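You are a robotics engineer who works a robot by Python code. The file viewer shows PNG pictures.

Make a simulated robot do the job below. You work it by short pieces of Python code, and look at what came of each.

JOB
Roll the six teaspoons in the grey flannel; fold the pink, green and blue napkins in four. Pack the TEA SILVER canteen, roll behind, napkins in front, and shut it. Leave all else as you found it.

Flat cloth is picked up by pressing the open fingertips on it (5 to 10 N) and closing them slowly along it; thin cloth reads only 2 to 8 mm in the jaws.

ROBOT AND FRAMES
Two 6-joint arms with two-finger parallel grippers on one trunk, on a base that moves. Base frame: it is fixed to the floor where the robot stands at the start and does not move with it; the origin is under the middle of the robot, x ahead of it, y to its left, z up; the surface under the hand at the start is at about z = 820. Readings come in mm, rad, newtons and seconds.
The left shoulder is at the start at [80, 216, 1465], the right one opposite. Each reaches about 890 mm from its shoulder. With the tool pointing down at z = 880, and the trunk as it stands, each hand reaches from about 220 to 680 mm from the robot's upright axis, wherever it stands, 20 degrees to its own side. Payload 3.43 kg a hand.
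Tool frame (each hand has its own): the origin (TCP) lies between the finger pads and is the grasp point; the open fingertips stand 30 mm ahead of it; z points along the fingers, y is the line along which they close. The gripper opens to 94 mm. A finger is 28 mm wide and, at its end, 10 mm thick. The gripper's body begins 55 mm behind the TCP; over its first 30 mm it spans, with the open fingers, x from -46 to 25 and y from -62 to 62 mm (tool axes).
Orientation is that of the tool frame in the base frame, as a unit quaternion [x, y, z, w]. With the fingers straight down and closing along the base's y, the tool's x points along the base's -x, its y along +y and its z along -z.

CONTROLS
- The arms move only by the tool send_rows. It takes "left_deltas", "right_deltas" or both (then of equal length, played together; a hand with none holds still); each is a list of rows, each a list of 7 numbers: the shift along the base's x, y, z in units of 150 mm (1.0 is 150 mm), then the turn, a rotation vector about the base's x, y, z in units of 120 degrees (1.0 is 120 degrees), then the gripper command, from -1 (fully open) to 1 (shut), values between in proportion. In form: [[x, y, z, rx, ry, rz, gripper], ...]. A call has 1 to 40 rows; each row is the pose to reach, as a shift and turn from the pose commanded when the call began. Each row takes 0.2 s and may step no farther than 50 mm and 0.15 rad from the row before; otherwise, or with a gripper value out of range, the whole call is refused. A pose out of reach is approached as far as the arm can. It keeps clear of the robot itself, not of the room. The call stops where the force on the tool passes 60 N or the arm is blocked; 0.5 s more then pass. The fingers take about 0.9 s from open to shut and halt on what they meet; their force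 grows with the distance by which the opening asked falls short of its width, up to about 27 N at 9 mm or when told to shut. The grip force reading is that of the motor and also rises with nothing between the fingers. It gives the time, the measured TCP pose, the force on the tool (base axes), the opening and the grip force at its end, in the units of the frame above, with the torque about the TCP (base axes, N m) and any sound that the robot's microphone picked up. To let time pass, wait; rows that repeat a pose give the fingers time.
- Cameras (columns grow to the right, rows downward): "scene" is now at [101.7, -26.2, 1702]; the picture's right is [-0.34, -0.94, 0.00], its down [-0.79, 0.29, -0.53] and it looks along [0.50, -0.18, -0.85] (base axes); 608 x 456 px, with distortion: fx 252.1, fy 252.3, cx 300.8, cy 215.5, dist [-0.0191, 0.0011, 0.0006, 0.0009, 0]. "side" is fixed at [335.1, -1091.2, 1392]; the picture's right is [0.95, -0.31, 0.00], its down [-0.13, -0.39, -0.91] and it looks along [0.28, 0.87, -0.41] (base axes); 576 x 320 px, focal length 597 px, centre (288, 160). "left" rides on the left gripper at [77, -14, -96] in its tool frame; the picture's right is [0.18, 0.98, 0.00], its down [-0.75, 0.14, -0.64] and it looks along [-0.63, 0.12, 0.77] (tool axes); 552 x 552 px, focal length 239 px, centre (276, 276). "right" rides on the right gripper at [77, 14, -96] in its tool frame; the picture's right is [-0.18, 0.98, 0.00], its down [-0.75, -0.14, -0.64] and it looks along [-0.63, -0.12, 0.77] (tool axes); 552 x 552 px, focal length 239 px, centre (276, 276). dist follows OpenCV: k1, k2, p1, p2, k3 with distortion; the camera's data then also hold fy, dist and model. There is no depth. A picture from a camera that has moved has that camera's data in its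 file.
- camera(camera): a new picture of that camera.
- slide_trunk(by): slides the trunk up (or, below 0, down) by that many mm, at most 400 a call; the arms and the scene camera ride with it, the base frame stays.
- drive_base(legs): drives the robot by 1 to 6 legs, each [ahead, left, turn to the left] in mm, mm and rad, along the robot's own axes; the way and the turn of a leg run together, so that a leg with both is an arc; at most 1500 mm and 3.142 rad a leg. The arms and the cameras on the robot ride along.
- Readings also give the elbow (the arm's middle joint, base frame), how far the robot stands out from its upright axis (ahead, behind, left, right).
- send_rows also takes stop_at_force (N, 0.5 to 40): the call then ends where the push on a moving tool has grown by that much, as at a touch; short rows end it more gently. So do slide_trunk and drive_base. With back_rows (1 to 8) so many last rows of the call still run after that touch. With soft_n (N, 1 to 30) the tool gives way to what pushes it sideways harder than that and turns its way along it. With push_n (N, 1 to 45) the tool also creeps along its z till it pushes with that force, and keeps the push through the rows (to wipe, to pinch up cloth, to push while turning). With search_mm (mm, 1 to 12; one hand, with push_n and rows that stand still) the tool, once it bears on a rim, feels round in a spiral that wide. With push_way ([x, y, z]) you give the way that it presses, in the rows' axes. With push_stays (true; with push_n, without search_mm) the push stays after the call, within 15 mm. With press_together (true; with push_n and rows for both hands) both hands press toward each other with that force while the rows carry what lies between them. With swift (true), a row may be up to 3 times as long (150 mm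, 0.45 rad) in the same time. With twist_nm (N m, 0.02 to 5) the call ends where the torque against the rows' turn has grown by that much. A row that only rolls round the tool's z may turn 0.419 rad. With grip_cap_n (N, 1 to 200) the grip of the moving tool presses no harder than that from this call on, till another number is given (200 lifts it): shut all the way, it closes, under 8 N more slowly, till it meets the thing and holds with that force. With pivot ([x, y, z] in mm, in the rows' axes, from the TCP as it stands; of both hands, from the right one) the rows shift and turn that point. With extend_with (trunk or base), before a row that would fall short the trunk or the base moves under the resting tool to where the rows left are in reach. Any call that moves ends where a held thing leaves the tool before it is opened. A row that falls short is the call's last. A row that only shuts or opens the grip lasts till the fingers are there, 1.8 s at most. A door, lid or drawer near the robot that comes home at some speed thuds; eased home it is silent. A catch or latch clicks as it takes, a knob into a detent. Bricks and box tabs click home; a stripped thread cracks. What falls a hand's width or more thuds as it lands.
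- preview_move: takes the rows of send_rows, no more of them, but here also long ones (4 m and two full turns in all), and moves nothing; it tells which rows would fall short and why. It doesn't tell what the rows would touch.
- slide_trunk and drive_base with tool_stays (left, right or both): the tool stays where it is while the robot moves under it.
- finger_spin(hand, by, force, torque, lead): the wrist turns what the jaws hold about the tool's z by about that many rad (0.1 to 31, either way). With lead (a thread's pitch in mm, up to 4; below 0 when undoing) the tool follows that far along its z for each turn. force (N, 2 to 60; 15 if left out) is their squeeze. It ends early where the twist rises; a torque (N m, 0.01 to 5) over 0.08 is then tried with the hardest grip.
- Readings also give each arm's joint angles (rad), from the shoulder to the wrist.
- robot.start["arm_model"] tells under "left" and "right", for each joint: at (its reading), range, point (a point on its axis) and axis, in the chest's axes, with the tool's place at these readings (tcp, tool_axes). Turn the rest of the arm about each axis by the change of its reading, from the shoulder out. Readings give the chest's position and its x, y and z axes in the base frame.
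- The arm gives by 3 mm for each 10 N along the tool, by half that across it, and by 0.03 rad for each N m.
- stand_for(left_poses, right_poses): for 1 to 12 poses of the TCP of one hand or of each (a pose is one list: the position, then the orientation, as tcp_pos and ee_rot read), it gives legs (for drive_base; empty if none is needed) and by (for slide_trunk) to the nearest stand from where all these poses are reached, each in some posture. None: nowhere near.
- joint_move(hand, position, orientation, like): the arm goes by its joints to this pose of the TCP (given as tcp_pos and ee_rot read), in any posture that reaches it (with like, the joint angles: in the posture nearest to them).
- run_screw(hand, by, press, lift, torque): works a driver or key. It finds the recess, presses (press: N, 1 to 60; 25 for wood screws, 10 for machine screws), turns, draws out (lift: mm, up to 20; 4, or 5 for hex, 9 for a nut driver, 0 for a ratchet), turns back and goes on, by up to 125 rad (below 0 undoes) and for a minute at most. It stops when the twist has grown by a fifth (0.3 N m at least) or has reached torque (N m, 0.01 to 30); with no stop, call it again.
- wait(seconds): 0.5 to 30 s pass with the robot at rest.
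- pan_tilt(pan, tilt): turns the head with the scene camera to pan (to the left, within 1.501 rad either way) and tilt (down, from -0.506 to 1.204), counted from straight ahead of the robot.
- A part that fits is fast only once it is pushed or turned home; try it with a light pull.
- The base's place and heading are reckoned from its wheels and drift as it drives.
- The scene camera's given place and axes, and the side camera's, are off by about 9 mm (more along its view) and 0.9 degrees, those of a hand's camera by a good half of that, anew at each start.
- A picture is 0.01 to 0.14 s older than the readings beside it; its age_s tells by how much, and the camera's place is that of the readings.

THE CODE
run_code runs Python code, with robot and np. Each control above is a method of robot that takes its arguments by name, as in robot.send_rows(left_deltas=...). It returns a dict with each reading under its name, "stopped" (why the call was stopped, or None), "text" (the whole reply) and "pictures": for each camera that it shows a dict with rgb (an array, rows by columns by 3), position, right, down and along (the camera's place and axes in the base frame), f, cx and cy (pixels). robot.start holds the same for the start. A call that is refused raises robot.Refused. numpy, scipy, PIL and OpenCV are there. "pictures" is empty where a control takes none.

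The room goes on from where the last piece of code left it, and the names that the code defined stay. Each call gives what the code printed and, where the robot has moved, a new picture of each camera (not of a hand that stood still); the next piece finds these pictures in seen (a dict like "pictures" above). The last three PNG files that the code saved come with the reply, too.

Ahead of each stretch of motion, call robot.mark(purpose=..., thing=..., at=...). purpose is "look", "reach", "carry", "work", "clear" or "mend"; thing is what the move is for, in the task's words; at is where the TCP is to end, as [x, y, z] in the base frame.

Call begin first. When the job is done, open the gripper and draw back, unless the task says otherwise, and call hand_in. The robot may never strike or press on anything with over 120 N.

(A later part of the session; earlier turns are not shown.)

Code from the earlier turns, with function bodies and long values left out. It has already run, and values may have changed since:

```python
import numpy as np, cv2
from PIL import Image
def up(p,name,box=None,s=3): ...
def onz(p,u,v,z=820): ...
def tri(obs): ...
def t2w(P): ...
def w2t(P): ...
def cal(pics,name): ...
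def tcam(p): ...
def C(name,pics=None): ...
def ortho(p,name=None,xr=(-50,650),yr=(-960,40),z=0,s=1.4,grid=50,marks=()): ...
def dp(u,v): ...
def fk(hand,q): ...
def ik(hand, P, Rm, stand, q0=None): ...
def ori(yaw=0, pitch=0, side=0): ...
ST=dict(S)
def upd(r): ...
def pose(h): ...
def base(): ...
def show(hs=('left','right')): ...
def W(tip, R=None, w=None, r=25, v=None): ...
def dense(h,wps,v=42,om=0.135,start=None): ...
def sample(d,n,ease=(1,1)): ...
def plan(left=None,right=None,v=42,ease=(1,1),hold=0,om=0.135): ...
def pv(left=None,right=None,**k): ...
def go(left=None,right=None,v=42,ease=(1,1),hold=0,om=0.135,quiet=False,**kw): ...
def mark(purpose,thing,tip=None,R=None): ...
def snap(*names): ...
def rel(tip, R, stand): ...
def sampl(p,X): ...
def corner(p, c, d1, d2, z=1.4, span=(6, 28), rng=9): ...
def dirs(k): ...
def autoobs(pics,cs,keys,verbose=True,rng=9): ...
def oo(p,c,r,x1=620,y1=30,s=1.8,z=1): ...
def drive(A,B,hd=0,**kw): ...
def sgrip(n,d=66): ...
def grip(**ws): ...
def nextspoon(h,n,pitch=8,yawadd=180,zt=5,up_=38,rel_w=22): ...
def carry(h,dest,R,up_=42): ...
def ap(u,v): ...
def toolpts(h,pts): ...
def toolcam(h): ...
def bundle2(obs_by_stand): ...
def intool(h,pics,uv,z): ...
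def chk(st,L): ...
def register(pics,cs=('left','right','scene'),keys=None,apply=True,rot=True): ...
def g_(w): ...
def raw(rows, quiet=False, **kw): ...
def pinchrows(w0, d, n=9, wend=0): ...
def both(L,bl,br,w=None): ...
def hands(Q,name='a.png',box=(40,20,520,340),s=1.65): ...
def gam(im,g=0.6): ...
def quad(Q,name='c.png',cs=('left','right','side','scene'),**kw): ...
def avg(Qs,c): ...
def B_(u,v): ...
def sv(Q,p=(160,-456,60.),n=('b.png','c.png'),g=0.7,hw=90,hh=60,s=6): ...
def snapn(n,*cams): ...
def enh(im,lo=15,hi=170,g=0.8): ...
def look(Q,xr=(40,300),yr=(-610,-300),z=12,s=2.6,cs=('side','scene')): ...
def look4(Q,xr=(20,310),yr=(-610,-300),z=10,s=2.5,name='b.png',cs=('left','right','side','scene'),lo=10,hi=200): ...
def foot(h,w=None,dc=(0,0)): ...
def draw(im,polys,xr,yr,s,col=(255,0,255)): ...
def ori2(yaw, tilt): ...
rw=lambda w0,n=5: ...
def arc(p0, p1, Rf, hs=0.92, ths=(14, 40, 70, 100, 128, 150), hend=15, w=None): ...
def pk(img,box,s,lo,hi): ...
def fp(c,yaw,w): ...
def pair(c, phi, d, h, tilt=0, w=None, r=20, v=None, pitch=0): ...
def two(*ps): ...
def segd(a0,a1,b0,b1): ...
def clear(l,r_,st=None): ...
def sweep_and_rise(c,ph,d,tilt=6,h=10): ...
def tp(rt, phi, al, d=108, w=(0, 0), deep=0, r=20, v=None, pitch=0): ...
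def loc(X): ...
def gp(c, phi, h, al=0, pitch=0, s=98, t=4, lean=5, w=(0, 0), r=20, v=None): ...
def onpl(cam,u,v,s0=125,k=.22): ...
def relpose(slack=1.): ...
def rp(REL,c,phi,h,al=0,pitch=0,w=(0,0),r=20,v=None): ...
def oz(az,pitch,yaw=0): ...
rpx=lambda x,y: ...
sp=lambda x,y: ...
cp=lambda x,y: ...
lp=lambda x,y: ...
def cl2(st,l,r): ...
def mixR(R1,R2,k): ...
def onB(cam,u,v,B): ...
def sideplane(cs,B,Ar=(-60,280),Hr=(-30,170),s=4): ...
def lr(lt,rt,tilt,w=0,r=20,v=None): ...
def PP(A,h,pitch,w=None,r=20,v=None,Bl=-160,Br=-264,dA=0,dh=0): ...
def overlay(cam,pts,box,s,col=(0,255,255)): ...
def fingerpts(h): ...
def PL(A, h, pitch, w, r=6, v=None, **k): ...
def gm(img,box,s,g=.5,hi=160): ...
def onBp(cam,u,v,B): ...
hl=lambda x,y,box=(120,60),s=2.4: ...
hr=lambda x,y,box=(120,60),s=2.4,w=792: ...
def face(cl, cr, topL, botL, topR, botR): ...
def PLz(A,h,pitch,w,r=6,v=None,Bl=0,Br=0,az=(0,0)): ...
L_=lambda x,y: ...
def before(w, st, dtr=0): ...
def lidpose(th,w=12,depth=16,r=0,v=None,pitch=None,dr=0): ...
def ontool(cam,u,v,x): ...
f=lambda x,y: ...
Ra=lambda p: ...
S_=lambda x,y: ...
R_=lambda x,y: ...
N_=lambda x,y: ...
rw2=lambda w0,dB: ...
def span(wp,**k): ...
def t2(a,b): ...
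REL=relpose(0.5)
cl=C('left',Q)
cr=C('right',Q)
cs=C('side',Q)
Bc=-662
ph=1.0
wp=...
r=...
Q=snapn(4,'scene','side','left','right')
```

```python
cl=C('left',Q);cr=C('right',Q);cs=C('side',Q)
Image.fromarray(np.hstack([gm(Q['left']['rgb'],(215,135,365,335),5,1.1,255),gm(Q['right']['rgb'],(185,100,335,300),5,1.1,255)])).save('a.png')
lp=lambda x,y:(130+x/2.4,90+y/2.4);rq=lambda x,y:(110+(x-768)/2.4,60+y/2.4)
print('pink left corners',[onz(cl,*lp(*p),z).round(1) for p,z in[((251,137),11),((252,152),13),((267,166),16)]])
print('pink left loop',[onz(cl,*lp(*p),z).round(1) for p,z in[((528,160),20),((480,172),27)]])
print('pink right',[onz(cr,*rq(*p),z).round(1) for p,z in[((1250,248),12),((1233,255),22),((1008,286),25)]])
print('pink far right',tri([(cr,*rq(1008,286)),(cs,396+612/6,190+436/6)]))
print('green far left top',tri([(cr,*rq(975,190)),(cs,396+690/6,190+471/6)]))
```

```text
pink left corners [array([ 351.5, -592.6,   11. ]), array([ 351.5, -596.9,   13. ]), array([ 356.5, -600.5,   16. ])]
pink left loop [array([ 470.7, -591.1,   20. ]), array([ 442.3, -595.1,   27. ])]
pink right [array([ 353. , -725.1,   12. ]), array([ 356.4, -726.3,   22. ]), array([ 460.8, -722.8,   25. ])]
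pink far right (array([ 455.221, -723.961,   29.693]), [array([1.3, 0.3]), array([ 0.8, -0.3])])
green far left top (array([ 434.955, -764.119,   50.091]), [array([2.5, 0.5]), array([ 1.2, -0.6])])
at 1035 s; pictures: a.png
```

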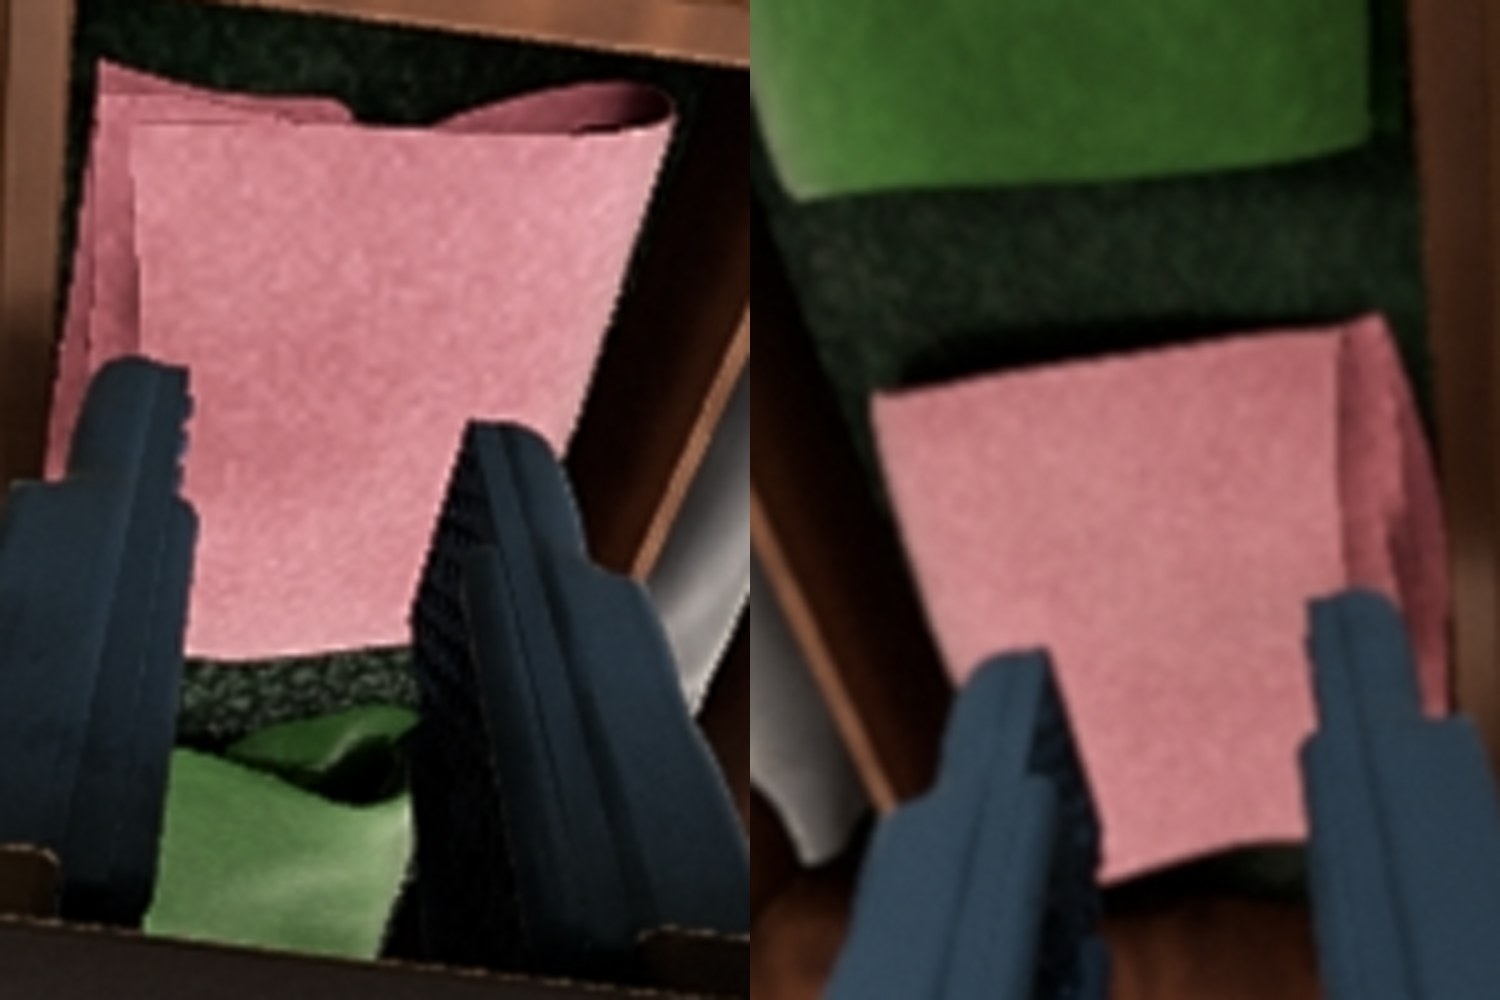

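```python
mark('reach','blue napkin',(2,-12,4),ori(-90,90))
r=drive(-477,-18,0)
L=[W((-5,-26,102),ori(-90,36),42,r=50),W((-68,-14,45),ori(-90,46),52,r=25),W((-73,-12,1),ori(-90,48),58,v=25)]
R=[W((-4,-130,102),ori(90,36),42,r=50),W((-68,-118,45),ori(90,46),52,r=25),W((-73,-116,1),ori(90,48),58,v=25)]
r=pv(L,R);inf=span((L,R))
if 'every row' in r['text'] and not ST.get('stopped'):
    r=go(L,R)
    Q=snapn(3,'scene','side','left','right')
    hands(Q,box=(120,60,450,340),s=2.4)
```

```text
[]
left tcp [ 41.6 -34.8 149.5] tip [ 53.7 -34.8 122. ] z [ 0.4  -0.   -0.92] x [-0.01  1.   -0.01] w 29.4 gf 0.0 F [-0.5  0.1  1.4] q [-0.58  0.24  0.    1.75 -0.22 -1.64 -1.03]
right tcp [  43.9 -138.7  149.5] tip [  56.  -138.5  122. ] z [ 0.4   0.01 -0.92] x [ 0.01 -1.   -0.  ] w 28.1 gf 0.0 F [-0.1 -1.2  0.2] q [-0.25  0.09  0.    1.94 -0.09 -1.63 -1.36]
base [-477.154  -11.618   -0.005  -59.6  ] t 1039.0 stopped None
8 rows: every row is in reach
[104.  104.1 104.1 104.1 104.  104.  104.  104. ]
["left joints allow a turn about the tool's z of: [2.618, -2.443]", "right joints allow a turn about the tool's z of: [2.443, -2.269]"]
left tcp [-94.7 -14.1  20.7] tip [-72.4 -14.1   0.7] z [ 0.74 -0.   -0.67] x [-0.  1. -0.] w 58.5 gf 0.1 F [-0.1  0.4  2. ] q [-0.96 -0.24  0.    1.72 -0.78 -1.06 -0.36]
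right tcp [ -95.1 -117.4   20.6] tip [ -72.8 -117.4    0.6] z [ 0.74 -0.   -0.67] x [ 0. -1.  0.] w 58.2 gf 0.0 F [ 1.2 -0.9  1.2] q [-0.65 -0.44  0.    1.86 -0.66 -0.81 -0.62]
base [-476.925  -11.974   -0.005  -59.6  ] t 1040.9 stopped None
at 1041 s; pictures: scene, right, left, side, a.png
```

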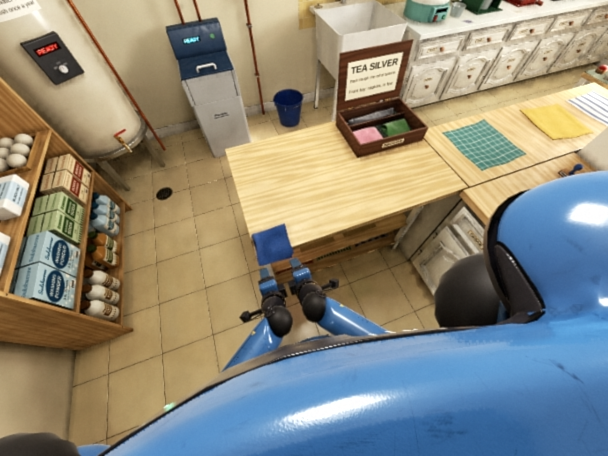

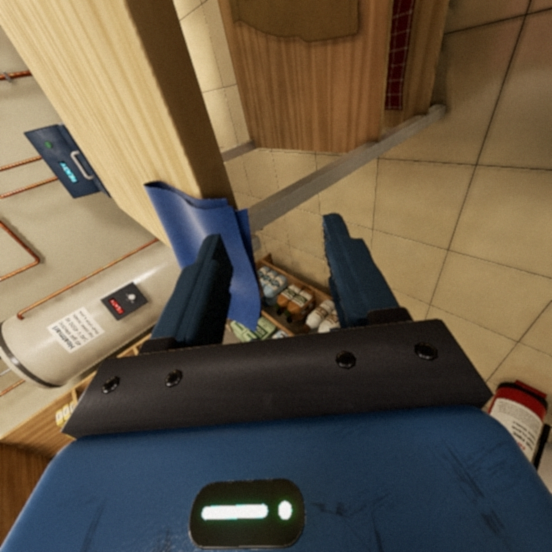

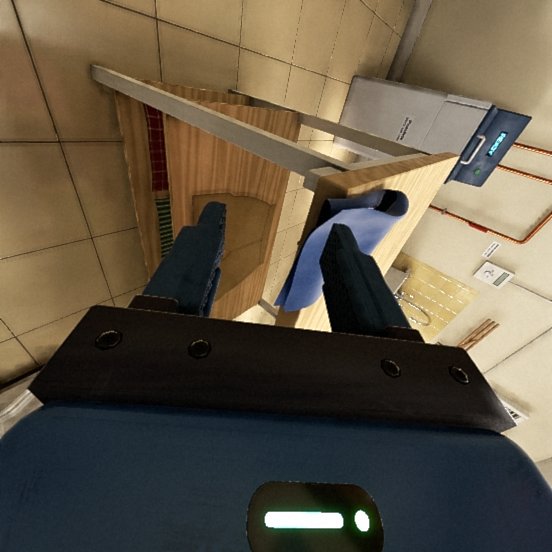

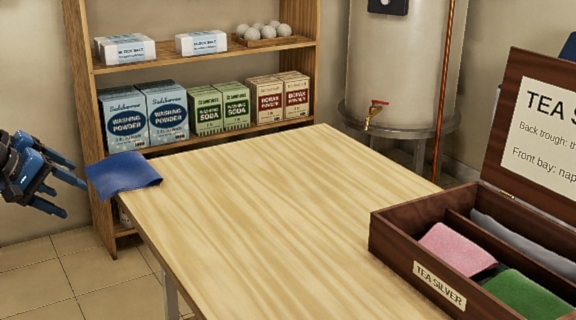

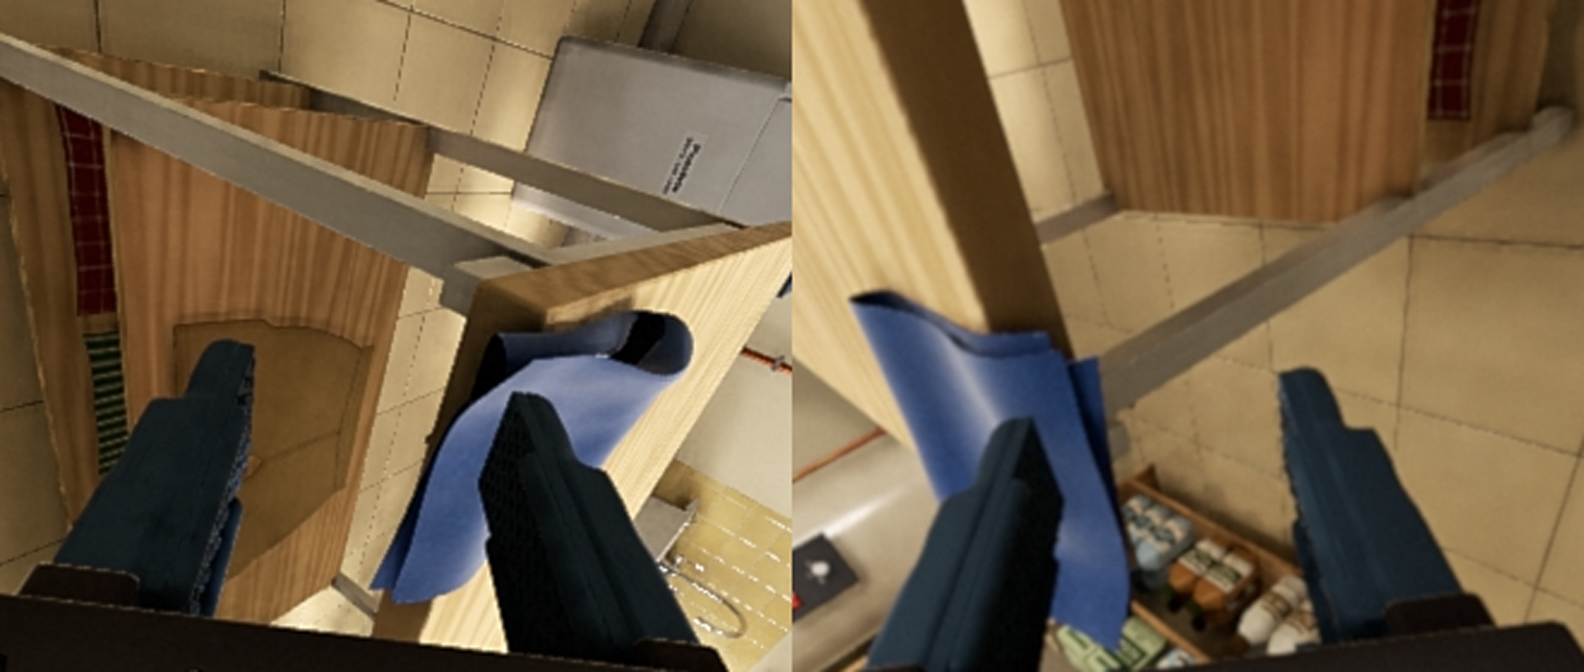

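```python
cl=C('left',Q);cr=C('right',Q);cs=C('side',Q)
Image.fromarray(np.hstack([gm(Q['left']['rgb'],(265,175,365,325),6.5,.5,200),gm(Q['right']['rgb'],(185,185,285,335),6.5,.5,200)])).save('a.png')
Image.fromarray(gm(Q['side']['rgb'],(70,140,180,220),9,.6,200)).save('b.png')
print('right top corner',t2((392,602),(1061,352)))
print('right low corner',t2((371,588),(1098,356)))
print('L top edge',[onz(cl,*hl(*p),1).round(1) for p in[(545,325),(425,610)]])
print('R top edge',[onz(cr,*hr(*p),1).round(1) for p in[(990,330),(925,170)]])
```

```text
right top corner (array([ -18.9, -127.7,   -6.6]), [array([0., 0.]), array([ 0., -0.])])
right low corner (array([ -24. , -123.2,  -15.9]), [array([-0.1, -0. ]), array([-0.1,  0. ])])
L top edge [array([10.9, -3.7,  1. ]), array([   0.9, -140.8,    1. ])]
R top edge [array([  10.9, -132.8,    1. ]), array([  11.8, -180. ,    1. ])]
at 1041 s; pictures: a.png, b.png
```

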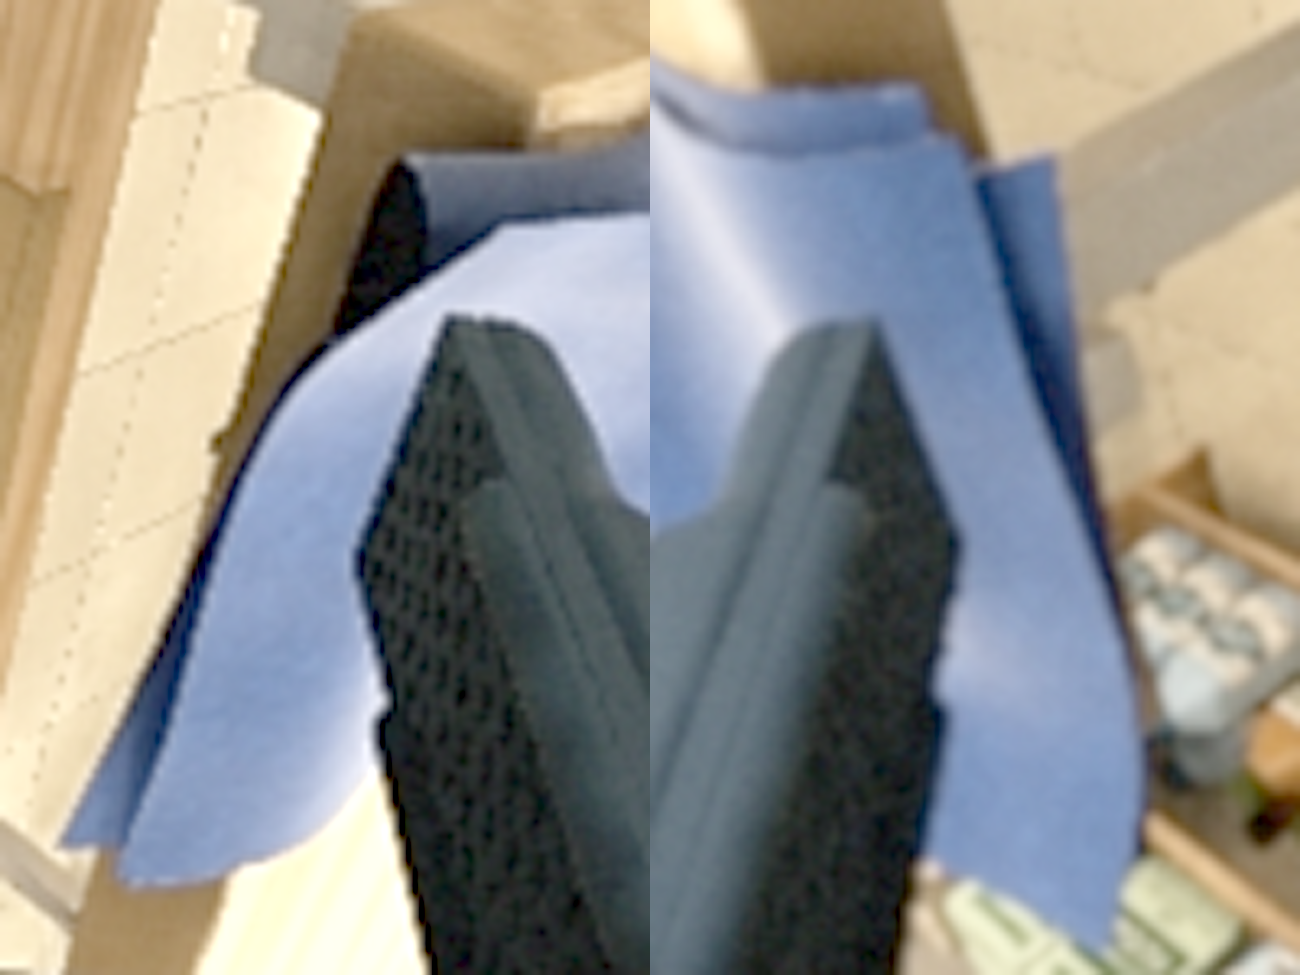

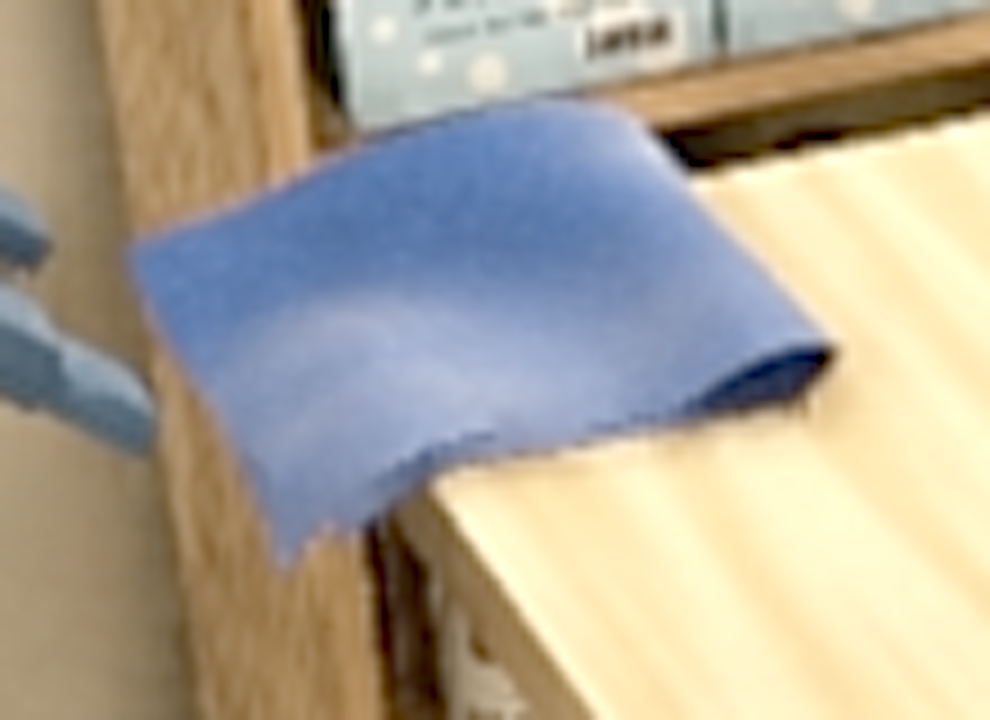

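```python
lp=lambda x,y:(265+x/6.5,175+y/6.5);rq=lambda x,y:(185+(x-650)/6.5,185+y/6.5)
print('left top',tri([(cl,*lp(500,225)),(cr,*rq(1105,955))]))
print('left top w side',tri([(cl,*lp(500,225)),(cs,70+130/9,140+250/9)]))
print('left low fold',[onBp(cl,*lp(402,155),b) for b in(6,3,0,-3)])
print('right inner layer corner',[onBp(cr,*rq(918,85),b) for b in(-128,-131,-134)])
print('table corner',onz(cl,*lp(535,97),1).round(1))
print('left profile',[onBp(cl,*lp(x,y),0) for x,y in[(560,220),(645,213)]])
```

```text
left top (array([-25.732,  -1.142,  16.06 ]), [array([0.4, 0.1]), array([ 0.2, -0.1])])
left top w side (array([-30.635,   0.139,  16.385]), [array([-2.1,  0. ]), array([ 0.2, -0.6])])
left low fold [array([-39.3,   6. ,   9.4]), array([-31.4,   3. ,   5.6]), array([-23.6,   0. ,   1.8]), array([-15.7,  -3. ,  -2. ])]
right inner layer corner [array([   0.3, -128. ,  -13.7]), array([  -7.4, -131. ,   -9.9]), array([ -15.1, -134. ,   -6. ])]
table corner [7.2 1.3 1. ]
left profile [array([-20.6,  -0. ,  19.6]), array([-8.3,  0. , 23.6])]
at 1041 s; pictures: none, as the robot has not moved
```

```python
K=dict(Bl=-14.5,Br=-118.5,az=(0,0));p=91
mark('reach','blue napkin',(4,-14.5,6),ori(-90,p))
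L=two(PLz(-58,-26,p-29,60,r=12,**K),PLz(-30,-22,p-11,58,r=10,v=18,**K),PLz(4,-17,p,54,r=4,v=12,**K),PLz(4,-4,p,40,v=5,**K))[0]
R=two(PLz(-58,-29,p-29,54,r=12,**K),PLz(-30,-27,p-11,48,r=10,v=18,**K),PLz(4,-22,p,44,r=4,v=12,**K),PLz(4,-4,p,28,v=6,**K))[1]
r=pv(L,R)
if 'every row' in r['text']:
    r=go(L,R)
Q=snapn(4,'scene','side','left','right')
Image.fromarray(np.hstack([gm(Q['left']['rgb'],(215,165,345,330),5.5,.5,200),gm(Q['right']['rgb'],(215,165,345,330),5.5,.5,200)])).save('a.png')
Image.fromarray(gm(Q['scene']['rgb'],(225,210,335,310),7,.8,255)).save('c.png')
up(gam(Q['side']['rgb'],.7),'b.png',(40,130,200,250),6)
```

```text
10 rows: every row is in reach
["left joints allow a turn about the tool's z of: [2.967, -2.269]", "right joints allow a turn about the tool's z of: [2.094, -2.793]"]
left tcp [-25.9 -14.2  16. ] tip [  4.1 -14.3  16.3] z [ 1.   -0.    0.01] x [0. 1. 0.] w 40.3 gf 0.0 F [1.1 0.7 2.4] q [-0.91 -0.03  0.    1.   -1.99 -1.05  0.71]
right tcp [ -25.9 -118.6    9.4] tip [   4.1 -118.5    9.7] z [1.   0.   0.01] x [ 0. -1. -0.] w 28.1 gf 0.1 F [ 2.1 -1.  -1.4] q [-0.59 -0.2   0.    1.14 -2.31 -0.84  0.92]
base [-477.022  -11.953   -0.005  -59.6  ] t 1043.4 stopped None
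at 1043 s; pictures: scene, right, left, side, a.png, c.png, b.png
```

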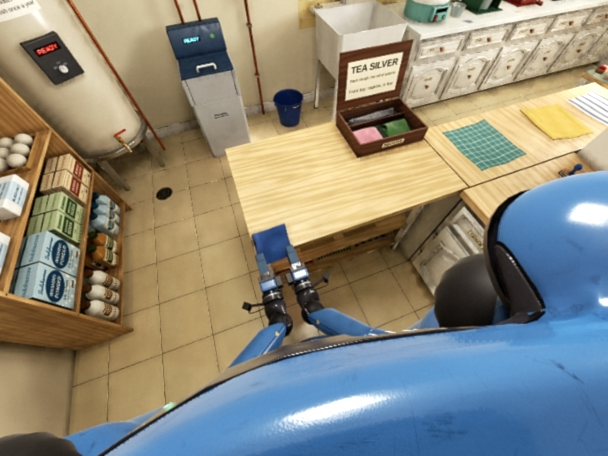

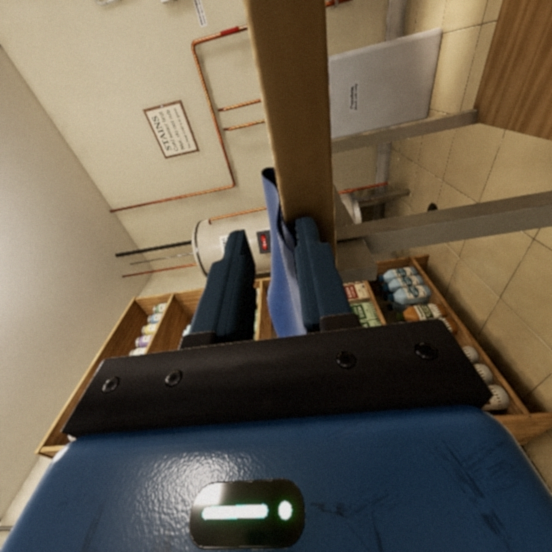

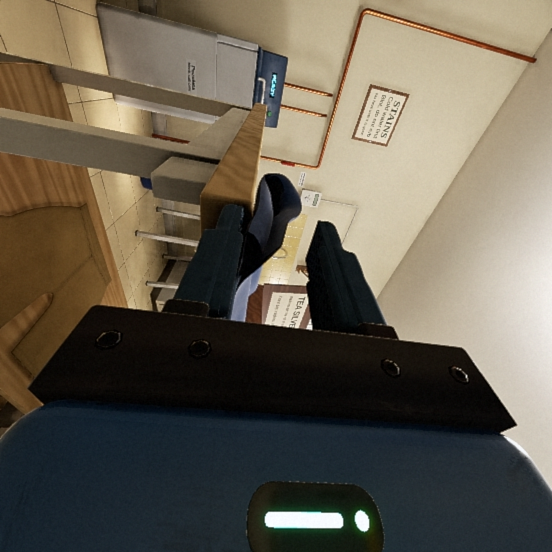

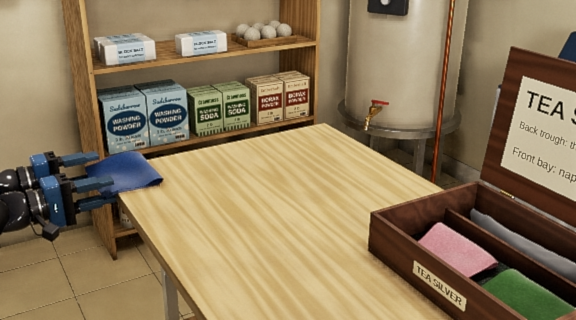

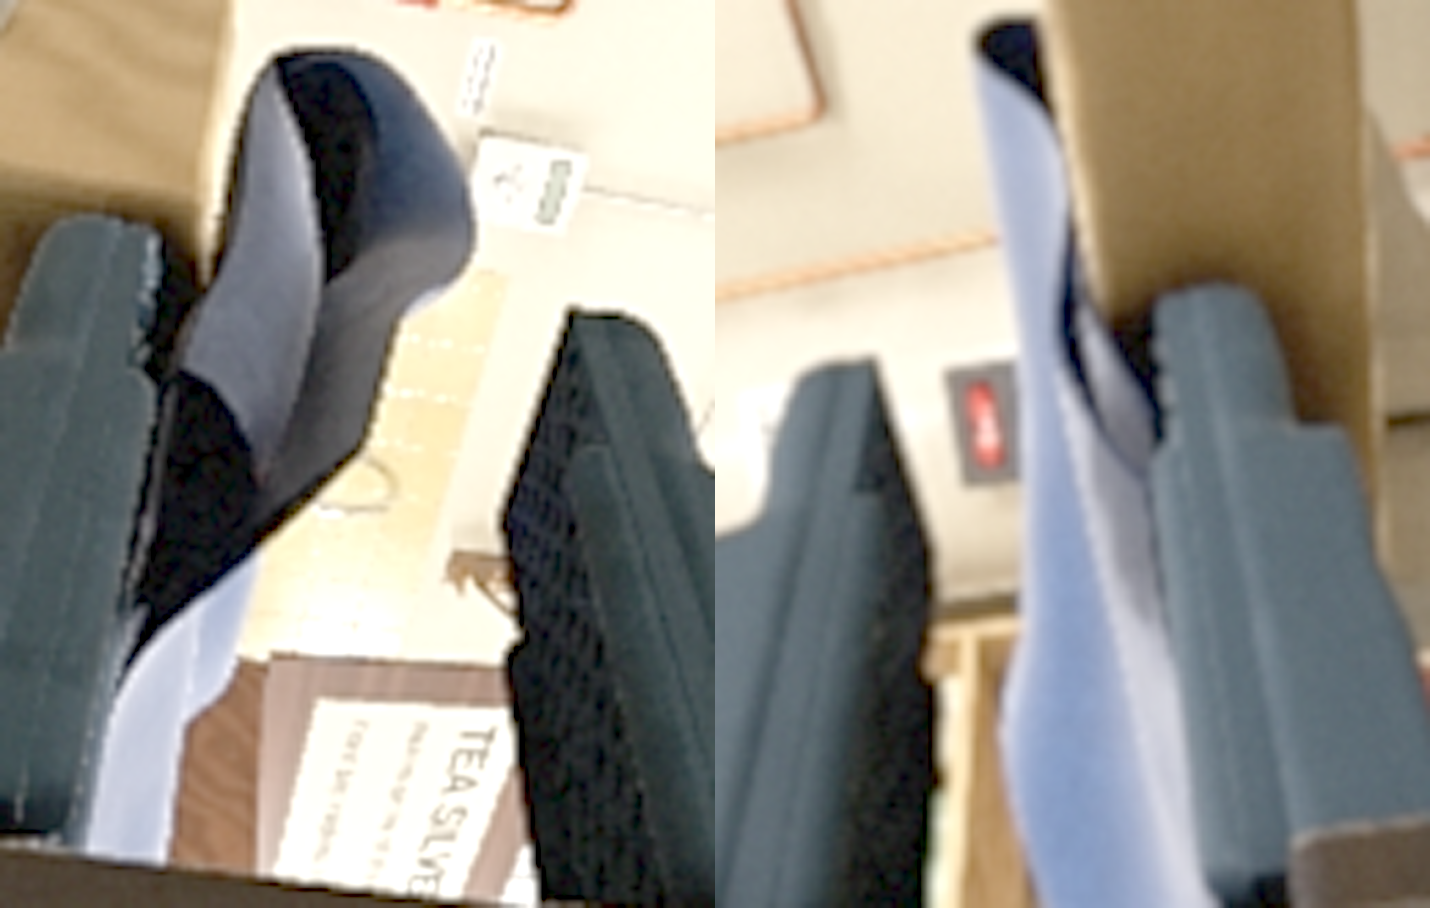

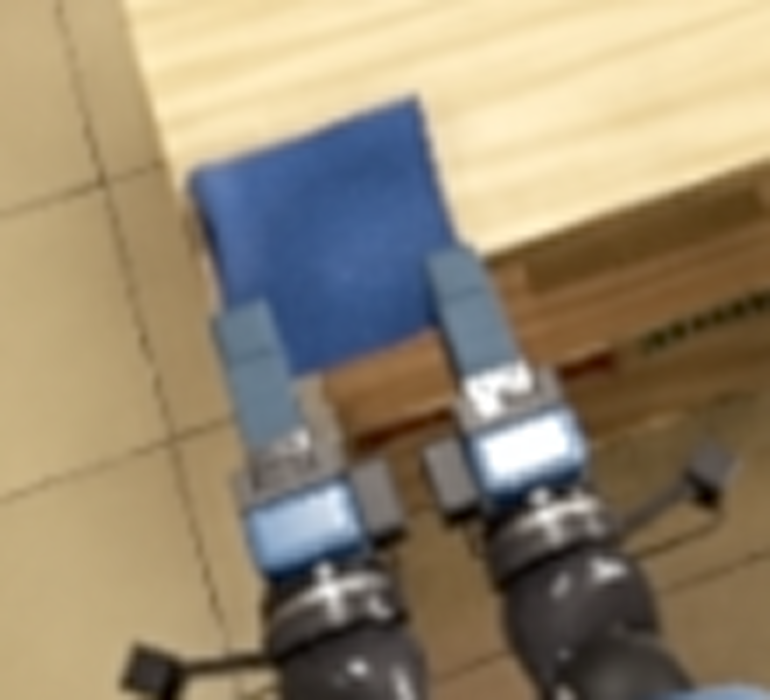

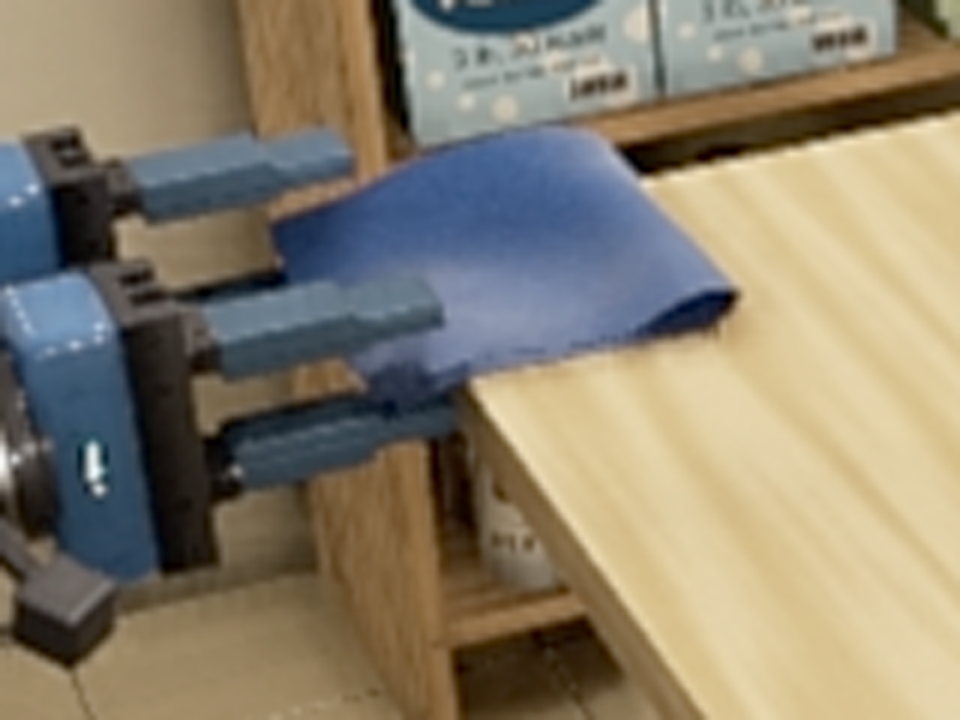

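```python
raw({'left':[(0,0,-3,20),(0,0,-7,0),(0,0,-8,0)],'right':[(0,0,-1,14),(0,0,-2,0),(0,0,-2,0)]})
REL=relpose(0.5);print(REL[0].round(1))
st=(-184,-580,-0.03)
tl,tr=[before(w,st) for w in rp(REL,(438,-662),1.0,208,0,26)]
print(tl['tip'].round(),tr['tip'].round())
Bc=-66.4
a=two(rp(REL,(3,Bc-1),0,18,0,89,r=4,v=6),rp(REL,(20,Bc-5),0,70,0,70,r=25,v=20),rp(REL,(66,Bc-10),0,143,0,48,r=40,v=26))
L,R=a[0]+[tl],a[1]+[tr]
if min(ST['left_width'],ST['right_width'])>2 and max(ST['left_width'],ST['right_width'])<8:
    r=pv(L,R,v=30);inf=span((L,R),v=30)
    if 'every row' in r['text']:
        mark('carry','blue napkin',(386,-662,38))
        r=go(L,R,v=30)
Q=snapn(3,'scene','side','left','right')
Image.fromarray(np.hstack([gm(Q['left']['rgb'],(170,110,390,340),3.3,.6,230),gm(Q['right']['rgb'],(170,110,390,340),3.3,.6,230)])).save('a.png')
up(Q['side']['rgb'],'b.png',(60,0,380,230),3)
```

```text
left tcp [-26.1 -14.2   7.6] tip [  3.9 -14.3   7.9] z [ 1.   -0.    0.01] x [0. 1. 0.] w 6.2 gf 27.3 F [-0.6  1.1  3.9] q [-0.91 -0.    0.    0.94 -2.01 -1.06  0.75]
right tcp [ -25.8 -118.5    8. ] tip [   4.1 -118.4    8.3] z [1.   0.   0.01] x [ 0. -1. -0.] w 4.7 gf 27.2 F [ 4.3 -0.7  2.6] q [-0.59 -0.19  0.    1.13 -2.31 -0.84  0.93]
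base [-477.022  -11.953   -0.005  -59.6  ] t 1044.5 stopped None
[-103.6    0.5    0.6]
[146. -27. 208.] [ 148. -130.  208.]
15 rows: every row is in reach
[104.2 103.9 103.8 103.8 103.8 103.8 103.8 103.8 103.8 103.8 103.8 103.8 103.8 103.8 103.8]
["left joints allow a turn about the tool's z of: [1.745, -2.443]", "right joints allow a turn about the tool's z of: [2.618, -1.571]"]
left tcp [132.7 -26.6 235.9] tip [145.9 -26.3 209. ] z [ 0.44  0.01 -0.9 ] x [-0.01  1.    0.  ] w 6.0 gf 26.7 F [ 0.  -0.8  0. ] q [-0.48  0.5   0.    1.63 -0.22 -1.72 -1.16]
right tcp [ 133.8 -131.8  234.4] tip [ 147.  -131.4  207.5] z [ 0.44  0.01 -0.9 ] x [ 0.01 -1.   -0.01] w 4.7 gf 27.0 F [ 0.1 -1.6 -0.2] q [-0.22  0.39  0.    1.8  -0.09 -1.74 -1.4 ]
base [-477.022  -11.953   -0.005  -59.6  ] t 1048.6 stopped None
at 1053 s; pictures: scene, right, left, side, a.png, b.png
```

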